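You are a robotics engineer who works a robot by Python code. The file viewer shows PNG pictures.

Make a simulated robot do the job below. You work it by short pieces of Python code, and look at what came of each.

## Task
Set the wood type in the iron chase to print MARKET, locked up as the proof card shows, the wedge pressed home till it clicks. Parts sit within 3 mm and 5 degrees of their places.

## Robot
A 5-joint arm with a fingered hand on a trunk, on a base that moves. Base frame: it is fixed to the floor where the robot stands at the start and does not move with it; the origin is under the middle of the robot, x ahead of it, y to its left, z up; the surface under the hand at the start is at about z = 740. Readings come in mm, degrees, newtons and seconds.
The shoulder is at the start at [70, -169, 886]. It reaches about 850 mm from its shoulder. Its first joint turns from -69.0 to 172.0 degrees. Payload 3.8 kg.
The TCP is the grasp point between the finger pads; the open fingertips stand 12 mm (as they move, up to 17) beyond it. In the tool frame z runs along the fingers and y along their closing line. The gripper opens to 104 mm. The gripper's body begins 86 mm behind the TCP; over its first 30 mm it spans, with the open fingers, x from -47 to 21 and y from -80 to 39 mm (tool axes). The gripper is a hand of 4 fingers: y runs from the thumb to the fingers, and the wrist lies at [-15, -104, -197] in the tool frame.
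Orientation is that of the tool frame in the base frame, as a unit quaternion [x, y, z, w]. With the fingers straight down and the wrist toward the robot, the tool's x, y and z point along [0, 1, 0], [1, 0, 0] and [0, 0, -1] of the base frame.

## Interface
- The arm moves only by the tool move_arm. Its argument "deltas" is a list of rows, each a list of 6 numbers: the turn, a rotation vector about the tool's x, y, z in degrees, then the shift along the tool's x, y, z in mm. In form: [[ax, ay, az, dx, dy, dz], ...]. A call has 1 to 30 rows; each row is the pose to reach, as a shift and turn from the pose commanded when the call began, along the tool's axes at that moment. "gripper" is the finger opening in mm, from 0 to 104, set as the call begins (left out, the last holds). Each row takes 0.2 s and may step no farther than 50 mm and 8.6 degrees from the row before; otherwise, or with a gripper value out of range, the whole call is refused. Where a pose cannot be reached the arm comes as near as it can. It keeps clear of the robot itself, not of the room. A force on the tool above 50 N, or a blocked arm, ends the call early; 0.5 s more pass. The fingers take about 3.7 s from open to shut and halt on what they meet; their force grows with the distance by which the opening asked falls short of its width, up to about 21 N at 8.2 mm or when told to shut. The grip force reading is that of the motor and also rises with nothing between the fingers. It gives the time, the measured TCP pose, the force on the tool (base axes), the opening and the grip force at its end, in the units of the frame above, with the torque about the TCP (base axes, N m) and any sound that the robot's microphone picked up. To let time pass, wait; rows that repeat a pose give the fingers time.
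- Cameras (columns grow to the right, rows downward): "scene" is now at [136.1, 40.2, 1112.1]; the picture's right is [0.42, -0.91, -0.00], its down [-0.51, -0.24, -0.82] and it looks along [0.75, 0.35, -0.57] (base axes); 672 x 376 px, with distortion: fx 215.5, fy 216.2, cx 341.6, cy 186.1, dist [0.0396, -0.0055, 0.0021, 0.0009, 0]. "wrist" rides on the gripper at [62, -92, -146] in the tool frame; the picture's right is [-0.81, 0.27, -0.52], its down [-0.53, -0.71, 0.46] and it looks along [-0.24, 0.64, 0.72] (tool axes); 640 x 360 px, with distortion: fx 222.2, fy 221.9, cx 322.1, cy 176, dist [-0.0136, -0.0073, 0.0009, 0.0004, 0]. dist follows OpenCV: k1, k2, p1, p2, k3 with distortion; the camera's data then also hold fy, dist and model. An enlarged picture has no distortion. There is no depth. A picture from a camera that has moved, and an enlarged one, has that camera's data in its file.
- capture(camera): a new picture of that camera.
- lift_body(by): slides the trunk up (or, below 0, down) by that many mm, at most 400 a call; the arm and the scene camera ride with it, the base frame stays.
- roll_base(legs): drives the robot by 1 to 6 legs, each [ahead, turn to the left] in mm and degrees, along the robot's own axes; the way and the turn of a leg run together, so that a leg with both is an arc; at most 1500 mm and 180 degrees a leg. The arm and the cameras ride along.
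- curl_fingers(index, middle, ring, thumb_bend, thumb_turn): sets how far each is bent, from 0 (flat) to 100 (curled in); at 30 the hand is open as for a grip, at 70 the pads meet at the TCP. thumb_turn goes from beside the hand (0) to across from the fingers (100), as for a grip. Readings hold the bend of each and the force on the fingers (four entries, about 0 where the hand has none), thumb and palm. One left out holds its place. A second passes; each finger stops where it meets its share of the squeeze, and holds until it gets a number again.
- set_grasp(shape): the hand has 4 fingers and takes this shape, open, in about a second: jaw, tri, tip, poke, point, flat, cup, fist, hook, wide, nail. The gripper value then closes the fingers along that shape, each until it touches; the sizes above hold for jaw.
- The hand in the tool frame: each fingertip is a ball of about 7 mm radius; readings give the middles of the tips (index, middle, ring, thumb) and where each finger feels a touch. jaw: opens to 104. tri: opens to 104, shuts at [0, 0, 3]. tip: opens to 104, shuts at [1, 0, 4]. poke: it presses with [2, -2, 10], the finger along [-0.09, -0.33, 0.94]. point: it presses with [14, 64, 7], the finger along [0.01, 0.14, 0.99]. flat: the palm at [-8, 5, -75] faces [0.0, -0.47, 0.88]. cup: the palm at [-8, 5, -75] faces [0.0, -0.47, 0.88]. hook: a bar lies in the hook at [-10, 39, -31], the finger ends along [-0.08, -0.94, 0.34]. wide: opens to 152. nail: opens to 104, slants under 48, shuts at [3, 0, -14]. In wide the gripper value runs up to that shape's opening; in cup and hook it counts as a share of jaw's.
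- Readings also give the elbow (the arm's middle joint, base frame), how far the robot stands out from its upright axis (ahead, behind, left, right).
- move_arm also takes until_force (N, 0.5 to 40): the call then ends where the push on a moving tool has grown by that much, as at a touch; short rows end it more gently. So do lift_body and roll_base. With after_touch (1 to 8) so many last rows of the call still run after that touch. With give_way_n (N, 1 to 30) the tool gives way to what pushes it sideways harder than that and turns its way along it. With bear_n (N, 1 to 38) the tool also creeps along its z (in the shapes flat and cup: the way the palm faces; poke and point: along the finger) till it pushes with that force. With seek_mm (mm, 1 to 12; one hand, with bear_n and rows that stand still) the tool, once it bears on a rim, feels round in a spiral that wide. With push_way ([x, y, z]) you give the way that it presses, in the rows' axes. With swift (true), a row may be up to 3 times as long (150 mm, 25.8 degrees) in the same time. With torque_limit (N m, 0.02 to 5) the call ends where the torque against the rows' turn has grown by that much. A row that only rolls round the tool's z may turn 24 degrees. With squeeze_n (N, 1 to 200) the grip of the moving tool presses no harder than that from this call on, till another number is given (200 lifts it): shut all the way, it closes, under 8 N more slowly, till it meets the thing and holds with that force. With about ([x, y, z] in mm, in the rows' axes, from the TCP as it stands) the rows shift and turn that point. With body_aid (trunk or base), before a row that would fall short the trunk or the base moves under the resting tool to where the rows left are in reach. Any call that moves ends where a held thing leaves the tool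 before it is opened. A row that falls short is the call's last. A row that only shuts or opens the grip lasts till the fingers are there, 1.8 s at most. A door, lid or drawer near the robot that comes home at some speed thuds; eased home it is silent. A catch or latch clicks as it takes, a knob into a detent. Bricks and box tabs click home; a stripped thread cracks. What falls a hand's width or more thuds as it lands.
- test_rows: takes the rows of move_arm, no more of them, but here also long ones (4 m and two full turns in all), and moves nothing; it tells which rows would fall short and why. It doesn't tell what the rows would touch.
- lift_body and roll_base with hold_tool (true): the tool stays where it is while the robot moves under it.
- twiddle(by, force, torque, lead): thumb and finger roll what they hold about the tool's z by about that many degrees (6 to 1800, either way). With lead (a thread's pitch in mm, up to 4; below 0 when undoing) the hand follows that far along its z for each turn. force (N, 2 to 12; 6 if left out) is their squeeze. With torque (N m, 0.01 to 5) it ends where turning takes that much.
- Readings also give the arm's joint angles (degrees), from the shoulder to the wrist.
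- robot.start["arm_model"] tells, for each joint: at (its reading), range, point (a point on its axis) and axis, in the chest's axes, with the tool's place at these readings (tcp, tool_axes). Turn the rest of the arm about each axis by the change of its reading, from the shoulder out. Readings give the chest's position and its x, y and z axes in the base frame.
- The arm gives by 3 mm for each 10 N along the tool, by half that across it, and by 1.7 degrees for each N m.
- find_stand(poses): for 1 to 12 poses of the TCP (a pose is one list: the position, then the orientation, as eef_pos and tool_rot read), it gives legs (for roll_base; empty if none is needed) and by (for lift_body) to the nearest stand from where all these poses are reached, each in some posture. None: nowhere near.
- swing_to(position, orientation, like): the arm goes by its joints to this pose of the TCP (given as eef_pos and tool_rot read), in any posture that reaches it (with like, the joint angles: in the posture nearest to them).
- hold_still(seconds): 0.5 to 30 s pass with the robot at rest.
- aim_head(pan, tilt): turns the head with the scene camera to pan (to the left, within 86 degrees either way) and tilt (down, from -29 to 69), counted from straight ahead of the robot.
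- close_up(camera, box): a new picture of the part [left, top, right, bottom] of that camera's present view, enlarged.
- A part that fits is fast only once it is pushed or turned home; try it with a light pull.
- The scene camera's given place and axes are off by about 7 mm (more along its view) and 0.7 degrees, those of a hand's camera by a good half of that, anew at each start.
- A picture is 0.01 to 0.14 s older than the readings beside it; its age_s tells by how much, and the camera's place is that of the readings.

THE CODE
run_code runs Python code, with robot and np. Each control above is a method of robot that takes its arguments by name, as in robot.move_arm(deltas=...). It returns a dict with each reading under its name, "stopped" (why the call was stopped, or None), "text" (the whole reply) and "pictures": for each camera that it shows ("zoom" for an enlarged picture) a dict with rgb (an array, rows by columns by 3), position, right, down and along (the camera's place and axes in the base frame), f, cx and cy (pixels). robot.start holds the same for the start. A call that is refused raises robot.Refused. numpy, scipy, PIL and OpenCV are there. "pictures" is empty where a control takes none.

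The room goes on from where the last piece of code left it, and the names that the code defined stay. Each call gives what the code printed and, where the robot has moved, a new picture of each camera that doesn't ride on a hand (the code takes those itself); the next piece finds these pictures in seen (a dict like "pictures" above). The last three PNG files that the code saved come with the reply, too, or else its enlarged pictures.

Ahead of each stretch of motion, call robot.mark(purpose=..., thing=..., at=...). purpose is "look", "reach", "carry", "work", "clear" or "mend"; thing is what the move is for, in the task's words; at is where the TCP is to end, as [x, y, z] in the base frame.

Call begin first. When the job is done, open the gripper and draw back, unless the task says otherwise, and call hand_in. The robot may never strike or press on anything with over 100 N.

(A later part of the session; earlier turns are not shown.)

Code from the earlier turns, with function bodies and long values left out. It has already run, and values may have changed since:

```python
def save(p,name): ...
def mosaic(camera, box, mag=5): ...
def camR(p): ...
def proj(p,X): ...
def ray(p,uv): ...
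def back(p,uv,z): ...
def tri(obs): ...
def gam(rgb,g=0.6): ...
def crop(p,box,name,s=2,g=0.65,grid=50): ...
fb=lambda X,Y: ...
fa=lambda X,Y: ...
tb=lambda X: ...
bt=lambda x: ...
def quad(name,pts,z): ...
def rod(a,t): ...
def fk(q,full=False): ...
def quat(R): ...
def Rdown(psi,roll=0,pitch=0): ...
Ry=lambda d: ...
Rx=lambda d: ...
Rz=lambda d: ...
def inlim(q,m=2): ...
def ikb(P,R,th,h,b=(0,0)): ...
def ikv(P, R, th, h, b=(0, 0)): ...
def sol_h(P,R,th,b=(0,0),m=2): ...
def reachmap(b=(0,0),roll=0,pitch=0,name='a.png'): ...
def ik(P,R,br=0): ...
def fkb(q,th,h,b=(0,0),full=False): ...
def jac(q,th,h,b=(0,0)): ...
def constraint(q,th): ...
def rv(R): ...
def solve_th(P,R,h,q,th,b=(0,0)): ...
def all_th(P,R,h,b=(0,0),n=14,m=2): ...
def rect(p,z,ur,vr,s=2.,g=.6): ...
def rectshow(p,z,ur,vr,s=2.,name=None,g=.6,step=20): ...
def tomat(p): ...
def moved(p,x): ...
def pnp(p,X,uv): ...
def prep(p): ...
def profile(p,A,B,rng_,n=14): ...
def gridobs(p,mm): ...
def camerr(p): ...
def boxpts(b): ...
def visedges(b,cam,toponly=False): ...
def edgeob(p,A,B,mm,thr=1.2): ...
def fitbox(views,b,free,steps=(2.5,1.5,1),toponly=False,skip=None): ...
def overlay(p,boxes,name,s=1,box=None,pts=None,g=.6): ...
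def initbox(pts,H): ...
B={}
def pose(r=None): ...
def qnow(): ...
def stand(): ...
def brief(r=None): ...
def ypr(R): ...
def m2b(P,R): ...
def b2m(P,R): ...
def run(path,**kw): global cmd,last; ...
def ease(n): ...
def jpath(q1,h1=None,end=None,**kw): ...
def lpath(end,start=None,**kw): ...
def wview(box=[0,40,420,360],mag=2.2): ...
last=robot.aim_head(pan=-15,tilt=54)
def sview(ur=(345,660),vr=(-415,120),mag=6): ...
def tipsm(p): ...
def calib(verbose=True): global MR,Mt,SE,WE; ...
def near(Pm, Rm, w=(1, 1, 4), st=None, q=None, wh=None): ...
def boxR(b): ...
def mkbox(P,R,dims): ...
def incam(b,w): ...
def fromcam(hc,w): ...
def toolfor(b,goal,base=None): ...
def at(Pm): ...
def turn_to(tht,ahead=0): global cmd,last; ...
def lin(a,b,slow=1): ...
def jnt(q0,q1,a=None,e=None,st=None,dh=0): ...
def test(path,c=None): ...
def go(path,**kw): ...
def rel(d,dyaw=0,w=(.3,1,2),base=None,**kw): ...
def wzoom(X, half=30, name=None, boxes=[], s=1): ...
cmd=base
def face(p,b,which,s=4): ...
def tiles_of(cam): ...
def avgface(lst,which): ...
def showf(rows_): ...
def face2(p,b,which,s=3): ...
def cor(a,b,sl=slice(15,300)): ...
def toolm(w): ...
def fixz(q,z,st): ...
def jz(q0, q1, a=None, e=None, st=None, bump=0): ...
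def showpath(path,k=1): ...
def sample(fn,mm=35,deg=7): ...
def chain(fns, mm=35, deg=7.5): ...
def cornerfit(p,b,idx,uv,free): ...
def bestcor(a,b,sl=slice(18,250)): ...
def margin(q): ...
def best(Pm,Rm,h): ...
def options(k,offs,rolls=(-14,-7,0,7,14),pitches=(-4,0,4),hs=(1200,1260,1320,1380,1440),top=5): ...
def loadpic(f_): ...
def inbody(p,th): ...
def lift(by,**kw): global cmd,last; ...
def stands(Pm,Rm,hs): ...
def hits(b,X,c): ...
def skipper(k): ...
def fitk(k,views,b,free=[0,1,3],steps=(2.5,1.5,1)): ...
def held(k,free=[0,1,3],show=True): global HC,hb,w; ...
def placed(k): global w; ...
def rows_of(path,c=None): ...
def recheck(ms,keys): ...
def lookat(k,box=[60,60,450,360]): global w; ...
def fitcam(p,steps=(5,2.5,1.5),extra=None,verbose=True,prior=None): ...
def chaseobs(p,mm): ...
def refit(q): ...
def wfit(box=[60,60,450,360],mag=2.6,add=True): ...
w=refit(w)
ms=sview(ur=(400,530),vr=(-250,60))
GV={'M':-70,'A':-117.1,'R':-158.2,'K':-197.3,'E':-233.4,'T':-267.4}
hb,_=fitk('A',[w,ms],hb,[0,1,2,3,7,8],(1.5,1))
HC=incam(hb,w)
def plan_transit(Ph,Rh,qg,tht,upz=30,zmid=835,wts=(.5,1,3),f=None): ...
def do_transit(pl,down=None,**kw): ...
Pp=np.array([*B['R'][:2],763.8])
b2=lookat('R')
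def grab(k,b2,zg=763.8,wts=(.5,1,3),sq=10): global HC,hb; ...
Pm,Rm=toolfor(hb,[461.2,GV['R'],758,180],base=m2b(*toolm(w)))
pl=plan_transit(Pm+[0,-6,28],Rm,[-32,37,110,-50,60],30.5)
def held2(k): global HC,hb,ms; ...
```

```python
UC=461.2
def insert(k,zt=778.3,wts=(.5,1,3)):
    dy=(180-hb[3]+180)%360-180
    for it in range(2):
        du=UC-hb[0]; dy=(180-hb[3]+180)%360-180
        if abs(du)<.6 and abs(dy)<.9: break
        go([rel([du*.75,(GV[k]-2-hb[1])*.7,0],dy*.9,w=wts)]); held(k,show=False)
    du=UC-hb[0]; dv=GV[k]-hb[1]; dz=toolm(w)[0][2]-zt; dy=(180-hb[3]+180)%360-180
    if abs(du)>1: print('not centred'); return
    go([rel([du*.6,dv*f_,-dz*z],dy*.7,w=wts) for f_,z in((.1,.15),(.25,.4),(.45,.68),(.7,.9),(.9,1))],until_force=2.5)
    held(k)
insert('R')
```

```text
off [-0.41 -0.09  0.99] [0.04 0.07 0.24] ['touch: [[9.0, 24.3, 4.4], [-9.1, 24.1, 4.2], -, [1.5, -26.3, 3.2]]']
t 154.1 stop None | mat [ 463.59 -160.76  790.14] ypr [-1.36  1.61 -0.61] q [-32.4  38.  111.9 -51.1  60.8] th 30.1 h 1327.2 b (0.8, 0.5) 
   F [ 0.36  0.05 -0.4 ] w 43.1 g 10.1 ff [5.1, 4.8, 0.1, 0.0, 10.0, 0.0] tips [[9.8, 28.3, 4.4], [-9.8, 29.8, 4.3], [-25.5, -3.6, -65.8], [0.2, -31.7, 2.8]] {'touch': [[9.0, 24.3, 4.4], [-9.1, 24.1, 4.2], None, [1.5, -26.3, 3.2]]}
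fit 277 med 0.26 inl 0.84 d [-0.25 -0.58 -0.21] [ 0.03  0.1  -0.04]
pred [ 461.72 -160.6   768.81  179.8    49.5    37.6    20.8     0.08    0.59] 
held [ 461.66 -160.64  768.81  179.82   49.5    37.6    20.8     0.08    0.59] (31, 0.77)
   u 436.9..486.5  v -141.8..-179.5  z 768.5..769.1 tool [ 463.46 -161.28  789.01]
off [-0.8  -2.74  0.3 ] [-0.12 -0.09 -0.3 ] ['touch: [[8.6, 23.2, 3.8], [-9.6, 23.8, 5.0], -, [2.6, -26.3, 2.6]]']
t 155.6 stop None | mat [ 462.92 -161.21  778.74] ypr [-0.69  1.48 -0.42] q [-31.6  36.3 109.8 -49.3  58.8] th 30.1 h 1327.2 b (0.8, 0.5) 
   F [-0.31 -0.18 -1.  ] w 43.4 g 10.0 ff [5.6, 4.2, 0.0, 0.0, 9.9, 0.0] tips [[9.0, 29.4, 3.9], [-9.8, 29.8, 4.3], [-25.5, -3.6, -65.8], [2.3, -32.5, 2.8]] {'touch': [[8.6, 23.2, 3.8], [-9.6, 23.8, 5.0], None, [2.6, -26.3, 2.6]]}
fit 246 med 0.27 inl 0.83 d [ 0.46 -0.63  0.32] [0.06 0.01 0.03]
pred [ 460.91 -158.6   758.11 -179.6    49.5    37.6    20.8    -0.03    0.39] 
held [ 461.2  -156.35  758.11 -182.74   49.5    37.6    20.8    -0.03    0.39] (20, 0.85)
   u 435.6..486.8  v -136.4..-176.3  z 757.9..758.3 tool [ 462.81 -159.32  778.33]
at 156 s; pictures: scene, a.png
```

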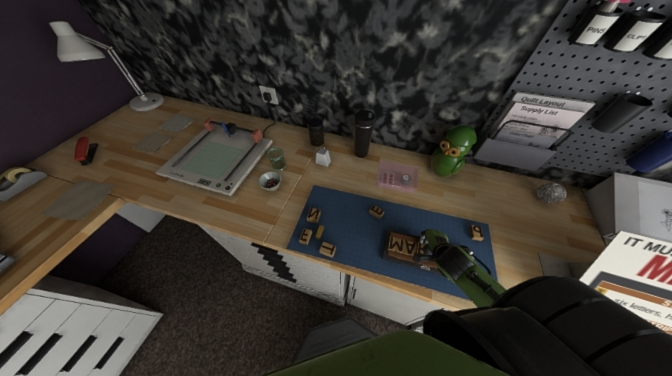

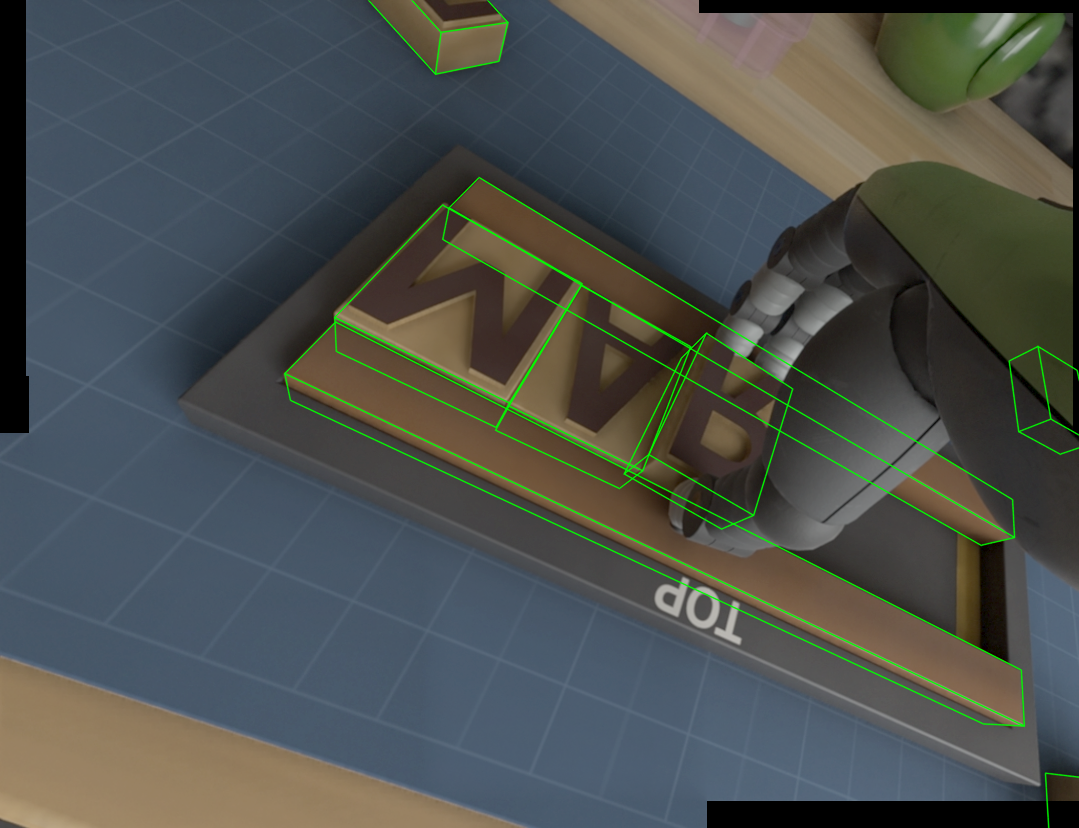

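```python
h1=fitk('R',[w],hb,[0,1,2,3,7,8],(1.5,1)); print(h1); print(boxpts(h1[0]))
wzoom([445,-145,770],30,'a.png',[],s=2)
ms=sview(ur=(400,530),vr=(-250,40)); h2=fitk('R',[w,ms],h1[0],[0,1,2,3,7,8],(1.5,1)); print(h2); uv=proj(ms,np.array([461,-140,770.])); overlay(ms,[],'b.png',4,[uv[0]-150,uv[1]-90,uv[0]+150,uv[1]+90]);
for k in 'MA': print(fitk(k,[w,ms],B[k]))
```

```text
(array([ 464.58, -157.23,  753.7 , -181.81,   49.5 ,   37.6 ,   20.8 ,   -0.62,    2.21]), (23, 0.83))
[[ 439.27 -175.23  752.54]
 [ 440.45 -137.65  752.95]
 [ 489.89 -139.23  754.86]
 [ 488.71 -176.81  754.45]
 [ 438.46 -175.43  773.32]
 [ 439.64 -137.86  773.73]
 [ 489.08 -139.43  775.64]
 [ 487.9  -177.01  775.23]]
fit 247 med 0.22 inl 0.97
(array([ 462.64, -156.55,  756.03, -181.78,   49.5 ,   37.6 ,   20.8 ,   -0.65,    0.87]), (48, 0.58))
(array([460.87, -69.21, 748.  , 179.96,  49.5 ,  49.6 ,  20.8 ]), (60, 0.73))
(array([ 460.72, -118.06,  748.  ,  178.5 ,   49.5 ,   43.5 ,   20.8 ]), (54, 0.5))
at 156 s; pictures: a.png, b.png
```

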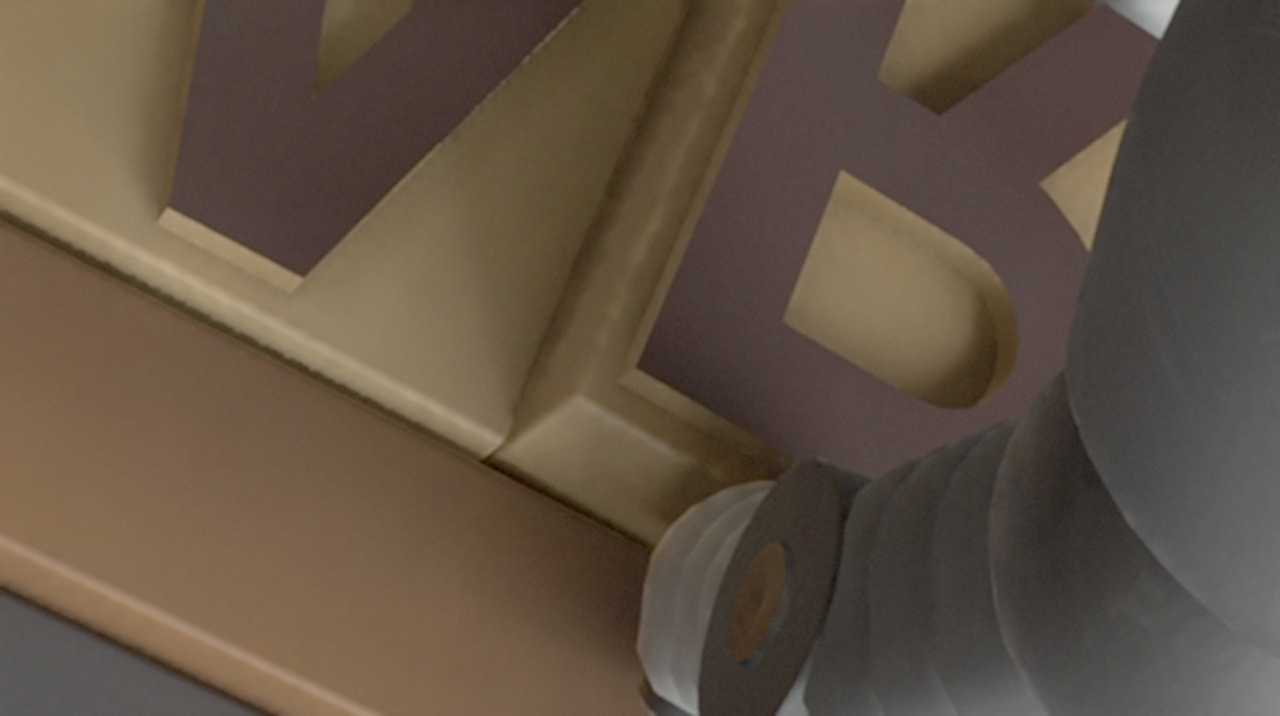

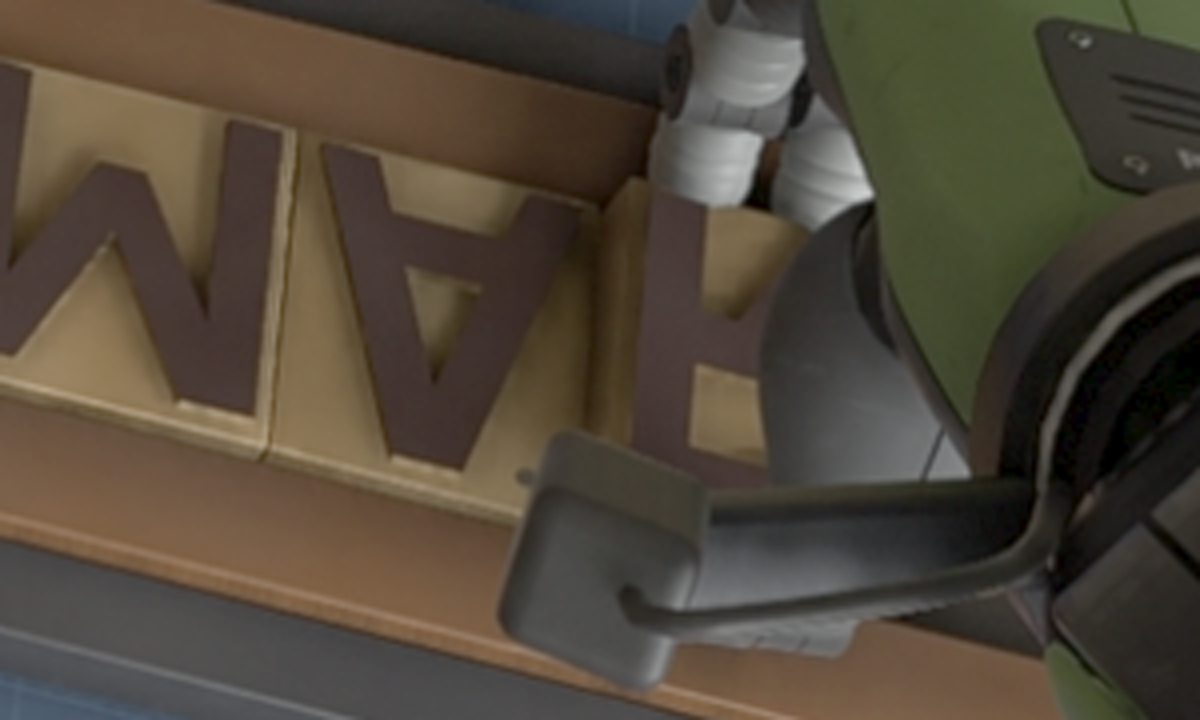

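```python
GV.update(R=-158.3,K=-197.7,E=-234.1,T=-268.4)
robot.mark(purpose='clear',thing='letter R',at=at([463,-159,810]))
go([rel([0,-.7,0],.5,w=(.5,1,3))])
go([cmd],gripper=60)
B['M'][[1,3]]=-69.3,180; B['A'][[1,3]]=-116.2,180
placed('R')
for ro,pi_ in ((0,0),(0,2),(3,0),(-3,0),(-3,2)):
    print(ro,pi_); stands([*B['K'][:2],764],Rdown(B['K'][3]+179.3,ro,pi_),(1327,1345,1365)); print('  place'); stands([462,-198,778],Rdown(-.7,ro,pi_),(1365,1395))
```

```text
off [-0.85 -1.45  0.  ] [0.01 0.08 0.2 ] ['touch: [[9.0, 23.6, 4.9], [-8.9, 24.6, 3.4], -, [1.0, -25.9, 3.1]]']
t 156.0 stop None | mat [ 462.88 -160.63  778.44] ypr [-0.69  1.64 -0.46] q [-31.5  36.2 109.7 -49.3  58.6] th 30.1 h 1327.2 b (0.8, 0.5) 
   F [-0.4   0.31 -0.4 ] w 43.8 g 10.2 ff [5.7, 4.6, 0.0, 0.1, 10.2, 0.0] tips [[9.0, 29.4, 3.9], [-9.8, 29.8, 4.3], [-25.5, -3.6, -65.8], [1.0, -31.0, 3.3]] {'touch': [[9.0, 23.6, 4.9], [-8.9, 24.6, 3.4], None, [1.0, -25.9, 3.1]]}
off [-0.89 -1.77  0.  ] [ 0.05 -0.08  0.2 ] ['mean force: [0.1, -0.03, -0.06]']
t 157.4 stop None | mat [ 462.83 -160.94  778.44] ypr [-0.69  1.48 -0.42] q [-31.5  36.2 109.7 -49.3  58.7] th 30.1 h 1327.2 b (0.7, 0.5) 
   F [-0.22  0.22  0.1 ] w 60.4 g 0.0 ff [0.1, 0.1, 0.0, 0.0, 0.0, 0.0] tips [[9.4, 35.5, 3.8], [-8.7, 37.3, 4.3], [-25.3, -6.8, -56.4], [0.2, -37.5, 2.9]] {'mean force': [0.1, -0.03, -0.06]}
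fit 249 med 0.28 inl 0.83 d [ 0.34 -0.58  0.24] [0.06 0.02 0.04]
placed R [ 460.77 -157.22  748.    179.65   49.5    37.6    20.8 ] (21, 0.95) free fit (array([ 459.2 , -156.  ,  750.39,  179.47,   49.5 ,   37.6 ,   20.8 ,   -1.2 ,   -0.49]), (26, 1.0))
0 0
1327 th -8.4 [  31.   10.   47. -114.  165.] [ 0.05  0.02 -0.02] [-0.44  0.73 -0.52]
1345 th -8.0 [  32.   11.   40. -109.  165.] [ 0.06  0.01 -0.03] [-0.47  0.72 -0.51]
1365 th -7.3 [  35.   11.   30. -102.  165.] [ 0.07  0.   -0.05] [-0.56  0.68 -0.48]
  place
1365 th 29.3 [-31.  36. 100. -41.  56.] [ 0.07 -0.02  0.02] [ 0.87  0.39 -0.3 ]
1365 th -21.7 [  5. -14.  79. -49. -24.] [-0.02 -0.07 -0.02] [-0.4   0.76 -0.51]
1395 th 27.5 [-26.  30.  93. -37.  49.] [ 0.06 -0.03  0.02] [ 0.79  0.49 -0.37]
1395 th -25.9 [  8. -17.  67. -42. -28.] [-0.03 -0.07 -0.02] [-0.46  0.74 -0.49]
0 2
1327 th -9.3 [  29.   10.   50. -114.  165.] [ 0.05  0.03 -0.02] [-0.42  0.74 -0.52]
1345 th -8.9 [  31.   10.   44. -109.  165.] [ 0.05  0.02 -0.02] [-0.44  0.74 -0.52]
1365 th -8.4 [  33.   10.   35. -103.  165.] [ 0.06  0.01 -0.03] [-0.49  0.71 -0.5 ]
  place
1365 th 34.2 [-36.  41. 100. -41.  66.] [ 0.07 -0.01  0.01] [ 0.95  0.25 -0.21]
1365 th -17.8 [  5. -11.  81. -52. -19.] [-0.02 -0.08 -0.02] [-0.32  0.79 -0.53]
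1395 th 32.9 [-31.  35.  93. -37.  59.] [ 0.07 -0.02  0.02] [ 0.89  0.37 -0.28]
1395 th -20.6 [  7. -13.  71. -45. -22.] [-0.02 -0.07 -0.02] [-0.36  0.77 -0.52]
3 0
1327 th -6.2 [  28.   12.   51. -115.  167.] [ 0.05  0.02 -0.02] [-0.4   0.75 -0.53]
1345 th -5.7 [  29.   12.   45. -110.  168.] [ 0.06  0.02 -0.03] [-0.42  0.74 -0.52]
1365 th -5.1 [  31.   12.   36. -104.  168.] [ 0.07  0.01 -0.04] [-0.48  0.72 -0.5 ]
  place
1365 th 31.7 [-35.  39.  99. -36.  64.] [ 0.07 -0.01  0.01] [ 0.94  0.27 -0.22]
1365 th -33.7 [  9. -23.  69. -48. -34.] [-0.03 -0.07 -0.03] [-0.53  0.71 -0.47]
1395 th 31.2 [-31.  34.  92. -32.  58.] [ 0.07 -0.02  0.01] [ 0.89  0.37 -0.28]
-3 0
1327 th -10.7 [  34.    9.   42. -113.  162.] [ 0.05  0.01 -0.02] [-0.47  0.72 -0.51]
1345 th -10.2 [  36.    9.   35. -107.  163.] [ 0.06  0.01 -0.03] [-0.52  0.69 -0.5 ]
1365 th -9.3 [ 40.  10.  21. -98. 163.] [ 0.11 -0.02 -0.07] [-0.74  0.55 -0.39]
  place
1365 th 23.6 [-24.  29. 100. -46.  42.] [ 0.05 -0.05  0.03] [ 0.7   0.58 -0.42]
1365 th -5.2 [ -2.  -0.  89. -50.  -6.] [-0.01 -0.08 -0.  ] [-0.1   0.83 -0.56]
1395 th -5.4 [ -1.  -1.  82. -44.  -6.] [-0.01 -0.08 -0.  ] [-0.1   0.82 -0.56]
1395 th 18.2 [-17.  21.  92. -42.  30.] [ 0.04 -0.06  0.02] [ 0.52  0.7  -0.49]
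-3 2
1327 th -11.7 [  32.    8.   46. -113.  162.] [ 0.05  0.02 -0.02] [-0.45  0.73 -0.52]
1345 th -11.3 [  34.    8.   39. -107.  162.] [ 0.05  0.02 -0.02] [-0.48  0.72 -0.51]
1365 th -10.6 [  37.    9.   28. -100.  163.] [ 0.07  0.   -0.04] [-0.57  0.67 -0.48]
  place
1365 th 31.1 [-31.  36. 101. -45.  57.] [ 0.07 -0.03  0.03] [ 0.87  0.4  -0.3 ]
1365 th -4.0 [ -1.   1.  89. -53.  -4.] [-0.01 -0.08  0.  ] [-0.07  0.83 -0.56]
1395 th 27.3 [-24.  29.  93. -42.  46.] [ 0.05 -0.04  0.03] [ 0.74  0.54 -0.39]
1395 th -3.6 [ -1.   1.  82. -47.  -4.] [-0.01 -0.08  0.  ] [-0.06  0.83 -0.56]
at 157 s; pictures: scene, a.png
```

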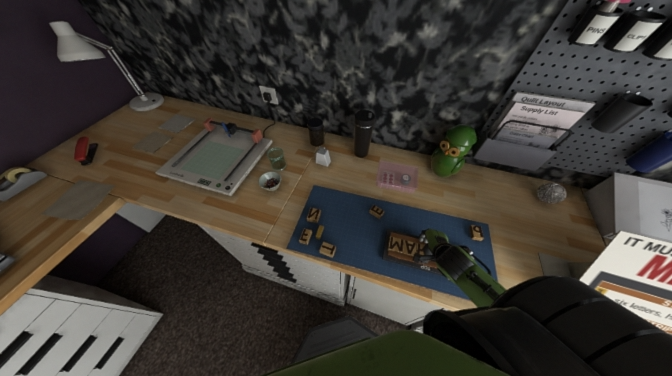

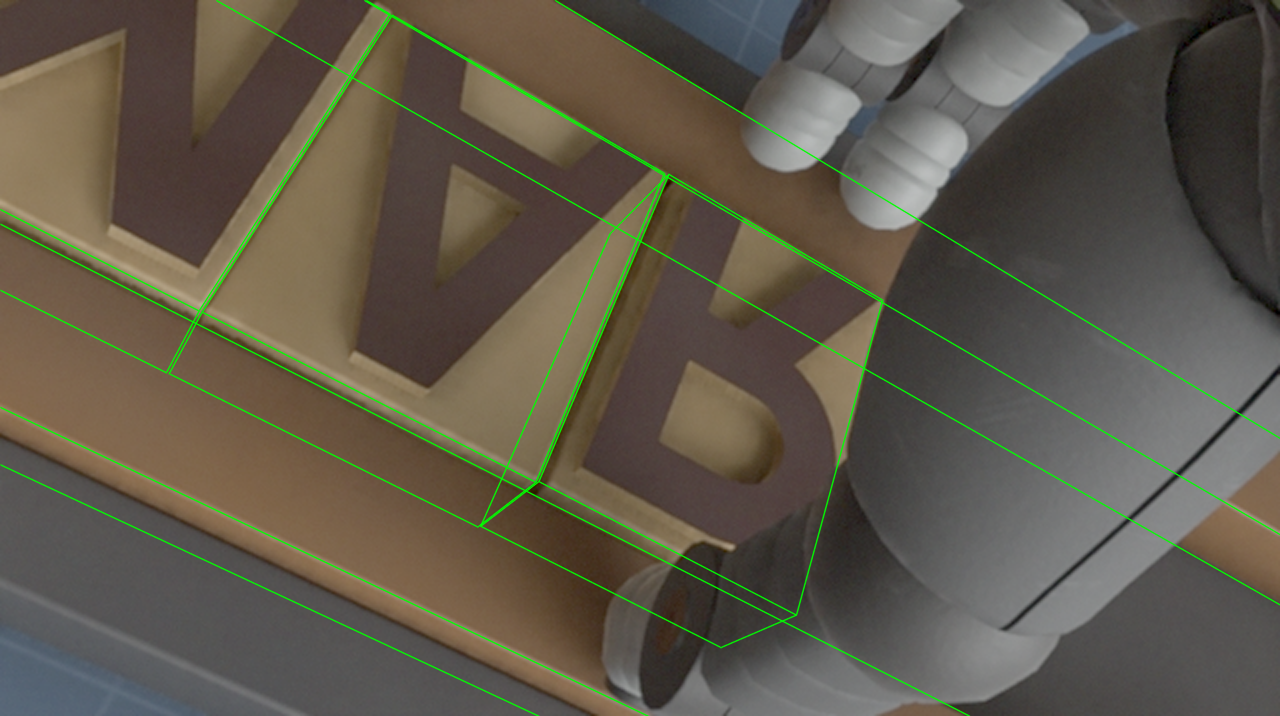

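```python
lift(35)
Rp=Rdown(B['K'][3]+179.3,-2.2); Pp=np.array([*B['K'][:2],763.8]); stands(Pp,Rp,(1362,)); stands([462,-198,778],Rdown(-.7,-2.2),(1362,))
pl=plan_transit(Pp+[0,0,24],Rp,[35,9,38,-109,163],-8.9,upz=0)
```

```text
[]
t 158.4 stop None | mat [ 463.01 -158.35  813.24] ypr [-0.69  1.64 -0.46] q [-31.5  36.2 109.6 -49.2  58.7] th 30.1 h 1362.5 b (0.4, 0.8) 
   F [-0.63  0.09 -0.8 ] w 60.4 g 0.0 ff [0.0, 0.0, 0.1, 0.0, 0.1, 0.0] tips [[9.4, 35.5, 3.8], [-8.7, 37.3, 4.3], [-25.3, -6.8, -56.4], [0.2, -37.5, 2.9]] {}
1362 th -8.9 [  38.   10.   26. -101.  163.] [ 0.08 -0.01 -0.05] [-0.62  0.64 -0.46]
1362 th -10.2 [  0.  -5.  87. -51. -12.] [-0.01 -0.08 -0.01] [-0.2   0.81 -0.55]
1362 th 26.1 [-27.  32. 101. -45.  48.] [ 0.06 -0.04  0.03] [ 0.78  0.5  -0.37]
up [-31.5  36.2 109.6 -49.2  58.7] 0 hover [  34.2    10.16   37.61 -109.69  163.48] [-1.21  0.42 -0.03  0.  ]
f 0.9 mid [541.14 -62.57 841.  ] [ 380.92 -388.67  841.  ]
18 would fall short: row 16, 17, 18 (row 16: joint 4 at its end (1 is at the shoulder); short by 13.0 mm and 7.0 degrees; no clear posture reaches the last pose from here; with body_aid the robot looks for a place from which the rows are in reach)
[[ 482.1 -166.9  815.2  -12.6    3.     1.1]
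 [ 501.8 -172.4  817.4  -28.4    4.4    3.2]
 [ 517.9 -173.   819.7  -44.2    5.2    5.5]
 [ 530.9 -168.4  822.   -60.1    5.1    7.8]
 [ 540.9 -158.3  824.4  -75.9    3.8    9.8]
 [ 548.1 -142.3  826.8  -91.6    1.4   10.6]
 [ 552.  -119.7  829.4 -107.1   -1.6    9.6]
 [ 550.9  -90.5  832.3 -122.5   -3.8    5.8]
 [ 544.8  -64.5  834.6 -133.7   -4.     1.2]]
[[ 389.5 -382.3  831.6 -176.2   -3.5   -0.1]
 [ 387.1 -359.7  787.8  178.4   -1.8   -1.2]]
at 158 s; pictures: scene
```

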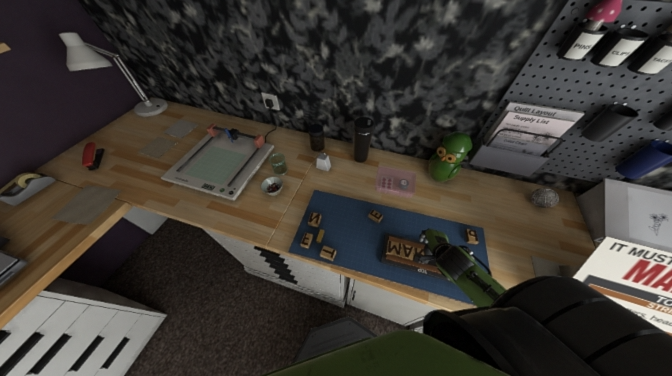

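```python
def fixz(q,z,st):
    q=q.copy(); lo=np.array([-63.5,-8,14,-112.5,-169]); hi=np.array([165,140,140,112,169.]); lo=np.minimum(lo,q); hi=np.maximum(hi,q); pen=np.full(5,2.)
    for i in range(12):
        Jm,p,R=jac(q,*st); Wm=np.array([1,1,1,4,4,4.])[:,None]*Jm; H=Wm.T@Wm+np.diag(pen)
        d=np.linalg.solve(H,Jm[2]); q+=d*(z-p[2])/(Jm[2]@d); pen[(q<lo)|(q>hi)]=1e7; q=np.clip(q,lo,hi)
    return q
pl=plan_transit(Pp+[0,0,24],Rp,[35,9,38,-109,163],-8.7,upz=0,zmid=812,f=.85)
robot.mark(purpose='reach',thing='letter K',at=at(Pp))
do_transit(pl)
b2=lookat('K')
ms=sview(vr=(-415,320)); recheck(ms,['M','A','R','E','T','s1','K']); overlay(ms,list(B.values()),'b.png',1.2);
```

```text
up [-31.5  36.2 109.6 -49.2  58.7] 0 hover [  34.32   10.29   37.24 -109.69  163.55] [-1.46  0.5  -0.04  0.  ]
f 0.85 mid [552.16 -76.37 818.  ] [ 382.22 -405.    818.  ]
17 every row is in reach
[[ 470.8 -162.2  813.4   -4.8    2.2    0.1]
 [ 493.8 -170.   813.2  -20.7    4.1    2.2]
 [ 512.9 -172.7  813.   -36.6    5.6    4.5]
 [ 528.8 -170.4  812.8  -52.6    6.2    7.1]
 [ 541.7 -162.7  812.6  -68.6    5.7    9.6]
 [ 551.6 -149.1  812.3  -84.6    4.    11.4]
 [ 558.  -129.2  812.1 -100.3    1.3   11.7]
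 [ 559.5 -102.6  811.8 -115.9   -1.4    9.7]
 [ 555.8  -78.3  811.6 -127.5   -2.5    6.4]]
[[ 402.6 -388.8  813.  -175.1   -2.     3.8]
 [ 387.1 -359.7  787.8  178.4   -1.7   -1.5]]
off [ 0.1 -0.2  0.7] [-0.17 -0.03  0.18] []
t 162.2 stop None | mat [555.93 -78.55 812.34] ypr [-127.66   -2.57    6.21] q [  25.2   15.6   58.9 -112.7  146.7] th 30.1 h 1362.5 b (0.1, 1.1) 
   F [0.45 0.22 0.3 ] w 60.4 g 0.1 ff [0.1, 0.0, 0.0, 0.1, 0.0, 0.1] tips [[9.4, 35.5, 3.8], [-8.7, 37.3, 4.3], [-25.3, -6.8, -56.4], [0.2, -37.5, 2.9]] {}
[]
t 164.5 stop None | mat [ 384.64 -407.14  811.54] ypr [-166.38   -2.59    6.38] q [  25.2   15.6   58.9 -112.6  146.6] th -8.7 h 1362.4 b (0.2, 1.3) 
   F [-0.4   0.09  0.2 ] w 60.4 g 0.0 ff [0.1, 0.0, 0.0, 0.1, 0.1, 0.1] tips [[9.4, 35.5, 3.8], [-8.7, 37.3, 4.3], [-25.3, -6.8, -56.4], [0.2, -37.5, 2.9]] {}
[  34.34   10.31   37.23 -109.67  163.49] [-1.42  0.48 -0.04  0.  ]
off [-0.42 -1.17  0.34] [ 0.05  0.01 -0.08] []
t 165.8 stop None | mat [ 386.71 -360.89  788.14] ypr [178.46  -1.71  -1.36] q [  34.    10.4   38.  -110.2  163.5] th -8.7 h 1362.4 b (0.1, 1.0) 
   F [-0.49  0.58  0.1 ] w 60.4 g 0.1 ff [0.0, 0.0, 0.1, 0.0, 0.1, 0.1] tips [[9.4, 35.5, 3.8], [-8.7, 37.3, 4.3], [-25.3, -6.8, -56.4], [0.2, -37.5, 2.9]] {}
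fit 83 med 0.23 inl 0.84 d [-0.68  0.14  1.04] [ 0.13 -0.12  0.14]
K moved [-0.12  0.02  0.04] (36, 0.78)
tool [ 385.97 -359.49  790.57] [178.44  -1.45  -1.48] block-tool [ 1.05 -0.21] in tool [ 0.84 -1.72 25.72]
fit 661 med 0.16 inl 0.96
M [460.69 -69.2  180.18] [0.11 0.1  0.18] (32, 0.66)
A [ 460.39 -116.58  179.42] [-0.24 -0.38 -0.58] (22, 0.73)
R [ 459.91 -157.15  179.41] [-0.86  0.07 -0.24] (25, 0.6)
E [ 583.46   19.17 -111.94] [0.03 0.13 0.09] (42, 0.86)
T [384.28 163.12 -95.53] [ 0.07  0.08 -0.09] (45, 1.0)
s1 [ 496.18 -174.57   -0.03] [ 0.28 -0.07  0.09] (68, 0.79)
K [ 387.04 -359.46   -0.96] [-0.09  0.26  0.01] (45, 0.71)
at 166 s; pictures: scene, a.png, b.png
```

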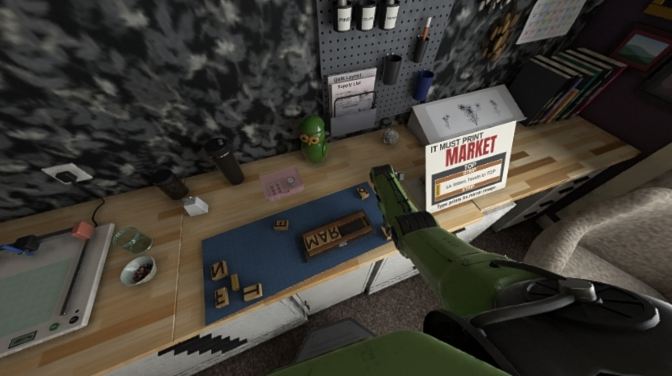

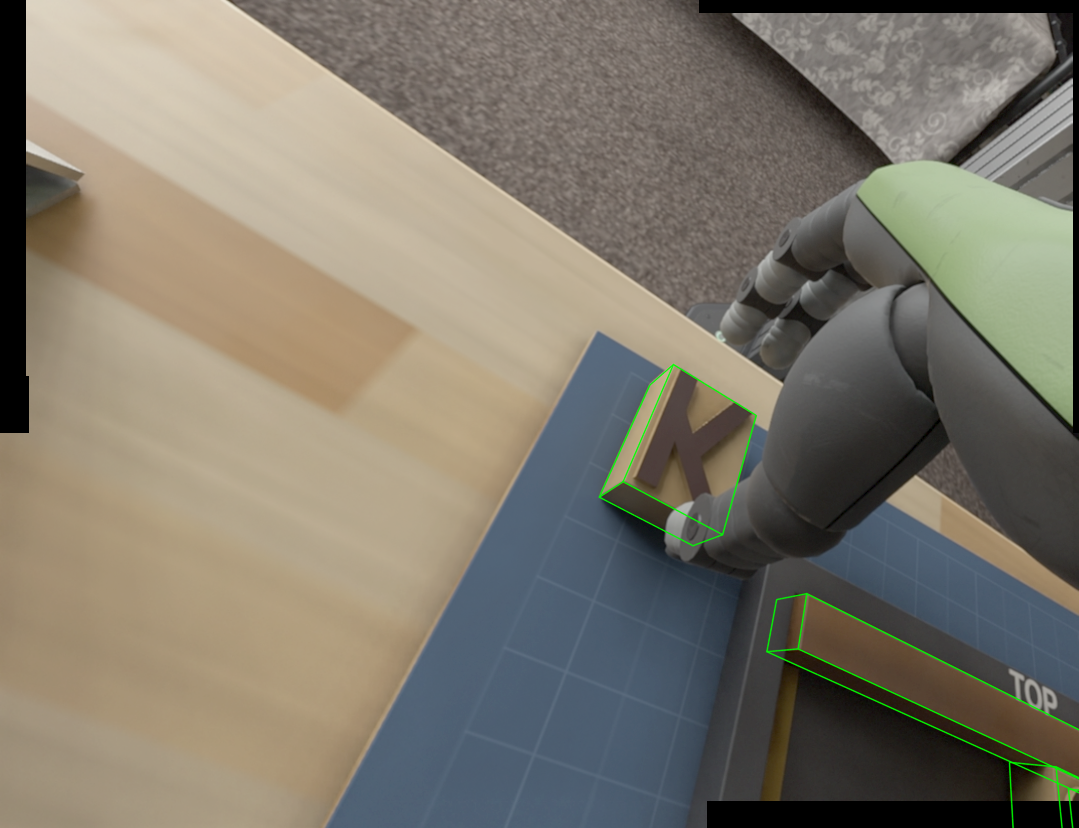

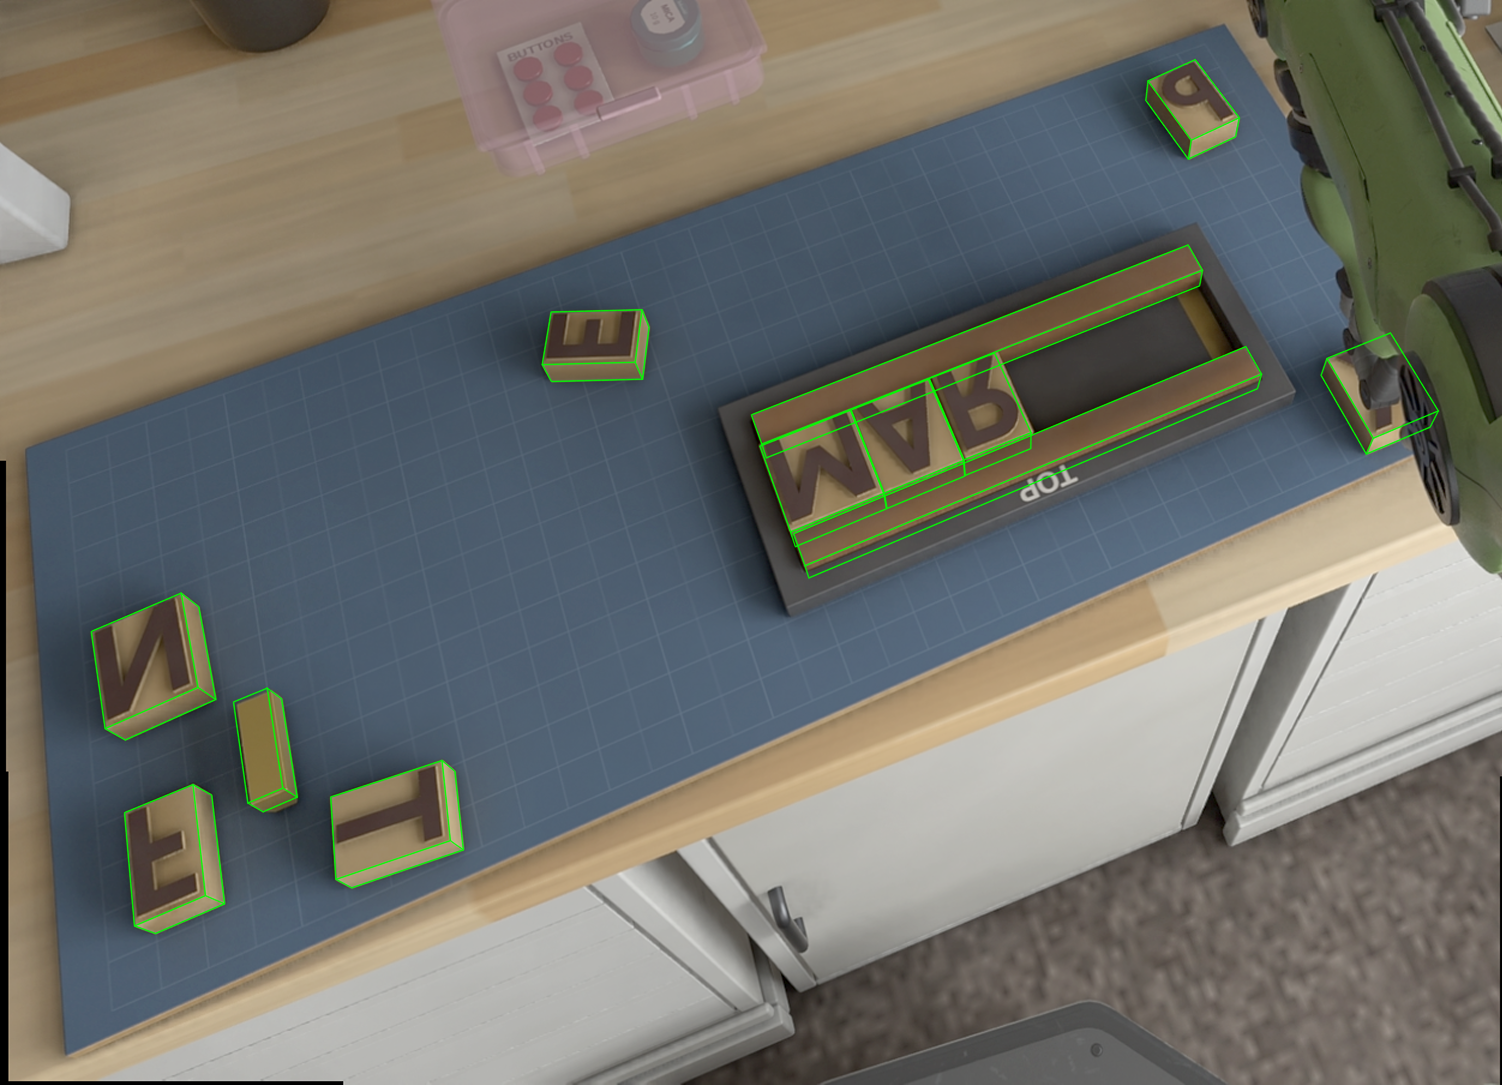

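```python
grab('K',b2,zg=765,wts=(.7,1,3))
Pm,Rm=toolfor(hb,[UC,GV['K'],758,180],base=m2b(*toolm(w))); print(Pm,ypr(Rm))
up,qa,e=near(b2m(*cmd)[0]+[0,0,28],b2m(*cmd)[1],w=(1,1,3)); print(qa,e)
hv0,qb,e=near(Pm+[0,-6,28],Rm,q=np.array([0,-5,87,-51,-12.]),w=(1,1,3)); hv,_,e=near(Pm+[0,-3,11],Rm,q=qb,w=(1,1,3)); print(qb,e)
p1=chain([lin(cmd,up,2.6),jz(qa,qb,up,hv0,bump=45),lin(hv0,hv,3.5)],mm=42,deg=8.4); showpath(p1); print(len(p1),test(p1[:30]))
```

```text
off [0.68 0.65 0.52] [-0.1  -0.04 -0.15] []
t 167.3 stop None | mat [ 388.86 -359.28  762.74] ypr [178.47  -2.29  -0.24] q [ 38.8  10.   23.8 -99.5 163.2] th -8.7 h 1362.4 b (0.0, 0.9) 
   F [0.4  0.36 0.  ] w 60.4 g 0.0 ff [0.1, 0.1, 0.1, 0.0, 0.1, 0.0] tips [[9.4, 35.5, 3.8], [-8.7, 37.3, 4.3], [-25.3, -6.8, -56.4], [0.2, -37.5, 2.9]] {}
off [0.68 0.43 0.62] [-0.1  -0.04 -0.15] ['mean force: [-0.15, 0.05, 0.04]', 'touch: [[9.3, 24.4, 3.3], [-9.2, 24.1, 2.8], -, [0.0, -25.7, 2.5]]']
t 168.8 stop None | mat [ 388.86 -359.51  762.84] ypr [178.47  -2.29  -0.24] q [ 38.7  10.   23.9 -99.6 163.2] th -8.7 h 1362.4 b (0.1, 0.9) 
   F [-0.49  0.36 -0.7 ] w 45.3 g 9.5 ff [5.0, 4.5, 0.0, 0.1, 9.5, 0.0] tips [[9.0, 27.7, 3.5], [-7.6, 28.7, 2.5], [-24.8, -7.2, -60.5], [0.1, -31.7, 2.5]] {'mean force': [-0.15, 0.05, 0.04], 'touch': [[9.3, 24.4, 3.3], [-9.2, 24.1, 2.8], None, [0.0, -25.7, 2.5]]}
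fit 69 med 0.22 inl 0.93 d [0.3  1.1  1.45] [-0.02 -0.12  0.16]
K moved [1.29 0.09 1.6 ] (27, 0.85)
tool [ 387.74 -358.84  764.11] [178.4   -2.23  -0.15] block-tool [ 0.68 -0.8 ] in tool [ 0.75 -0.7  -0.73]
[ 461.87 -198.51  778.11] [-2.23 -2.23 -0.15]
[  33.4    10.32   39.71 -110.55  163.82] [-0.68  0.99 -0.08  0.  ]
[ -0.78  -2.94  94.05 -56.15  -8.22] [-0.07  0.39 -0.03  0.  ]
[[ 388.2 -359.9  768.3  178.3   -2.    -0.3]
 [ 388.2 -359.9  779.2  178.4   -1.7   -0.6]
 [ 388.2 -359.9  790.2  178.4   -1.3   -0.8]
 [ 398.9 -351.7  797.2 -174.6   -5.5    1.5]
 [ 410.8 -343.8  803.5 -167.3   -8.7    5. ]
 [ 421.9 -335.5  809.6 -159.6  -11.     9. ]
 [ 430.5 -326.   815.5 -151.6  -12.5   13. ]
 [ 435.4 -315.1  821.2 -143.3  -13.7   16.8]
 [ 438.4 -303.8  826.3 -134.9  -14.1   20.4]
 [ 441.7 -293.2  830.8 -126.4  -13.5   24. ]
 [ 444.8 -283.1  834.7 -118.1  -12.1   27.2]
 [ 446.9 -273.   838.  -109.9  -10.    29.9]
 [ 448.4 -263.3  840.5 -101.9   -7.4   31.8]
 [ 449.5 -254.2  842.3  -94.    -4.6   33. ]
 [ 450.5 -245.7  843.2  -86.2   -1.5   33.4]
 [ 451.3 -238.   843.4  -78.5    1.5   32.9]
 [ 452.1 -230.9  842.8  -70.6    4.3   31.6]
 [ 452.9 -224.7  841.3  -62.7    6.8   29.5]
 [ 453.8 -219.4  839.1  -54.7    8.8   26.7]
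 [ 454.9 -214.8  836.   -46.6   10.    23.3]
 [ 456.2 -211.1  832.3  -38.5   10.4   19.3]
 [ 457.5 -208.3  827.9  -30.5    9.8   15.2]
 [ 458.8 -206.2  823.   -22.8    8.3   10.9]
 [ 460.1 -204.9  817.7  -15.4    5.8    6.8]
 [ 461.2 -204.4  812.    -8.6    2.3    3.1]
 [ 461.9 -204.5  806.1   -2.2   -2.    -0.2]
 [ 461.9 -202.5  794.8   -2.2   -1.9   -0.2]
 [ 461.9 -201.5  789.1   -2.2   -1.8   -0.2]]
28 every row is in reach
at 169 s; pictures: scene, a.png
```

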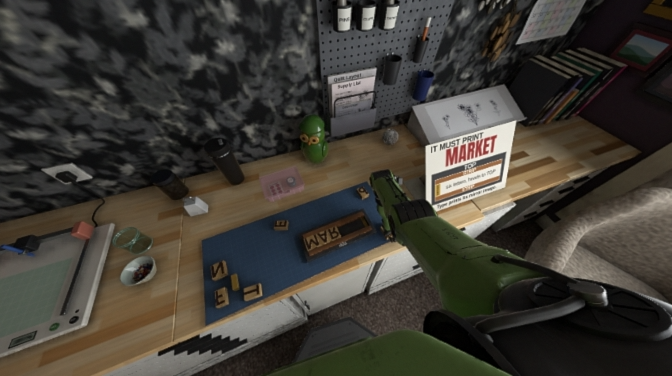

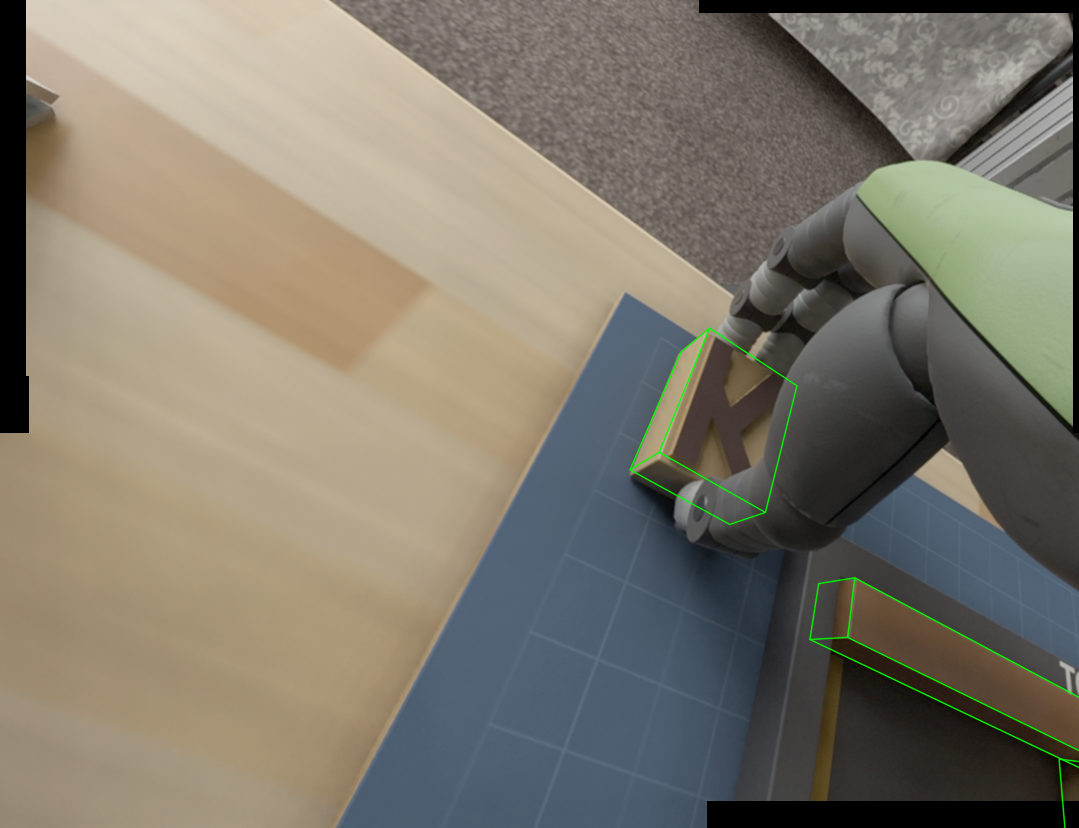

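```python
robot.mark(purpose='carry',thing='letter K',at=at(Pm))
go(p1)
h1,h2=held2('K')
```

```text
off [0.76 0.32 0.64] [-0.11 -0.13 -0.26] ['touch: [[8.5, 24.0, 4.1], [-8.7, 23.4, 4.1], -, [1.3, -25.6, 3.0]]']
t 174.9 stop None | mat [ 462.63 -201.19  789.74] ypr [-1.94 -1.98 -0.32] q [ -0.5  -3.2  90.1 -52.3  -8.4] th -8.7 h 1362.4 b (0.1, 1.0) 
   F [-0.49 -0.09  0.1 ] w 44.3 g 9.7 ff [4.5, 5.0, 0.0, 0.0, 9.4, 0.0] tips [[8.9, 29.4, 4.4], [-8.8, 29.1, 4.0], [-25.4, -4.4, -65.3], [1.0, -31.7, 2.4]] {'touch': [[8.5, 24.0, 4.1], [-8.7, 23.4, 4.1], None, [1.3, -25.6, 3.0]]}
fit 267 med 0.31 inl 0.86 d [ 0.5   0.56 -0.34] [ 0.06  0.15 -0.01]
pred [ 461.57 -201.12  768.12 -179.84   49.5    39.6    20.8    -0.24    0.19] 
held [ 460.88 -200.83  768.12 -180.77   49.5    39.6    20.8    -0.24    0.19] (31, 0.94)
   u 435.9..485.9  v -180.7..-221.0  z 768.0..768.3 tool [ 462.21 -201.99  788.26]
6dof (array([ 459.82, -200.32,  769.64, -181.1 ,   49.5 ,   39.6 ,   20.8 ,   -0.41,   -0.96]), (34, 0.94))
fit 237 med 0.16 inl 0.98
both (array([ 460.74, -200.58,  768.55, -181.  ,   49.5 ,   39.6 ,   20.8 ,   -0.76,   -0.04]), (72, 0.74))
at 175 s; pictures: scene, a.png, b.png
```

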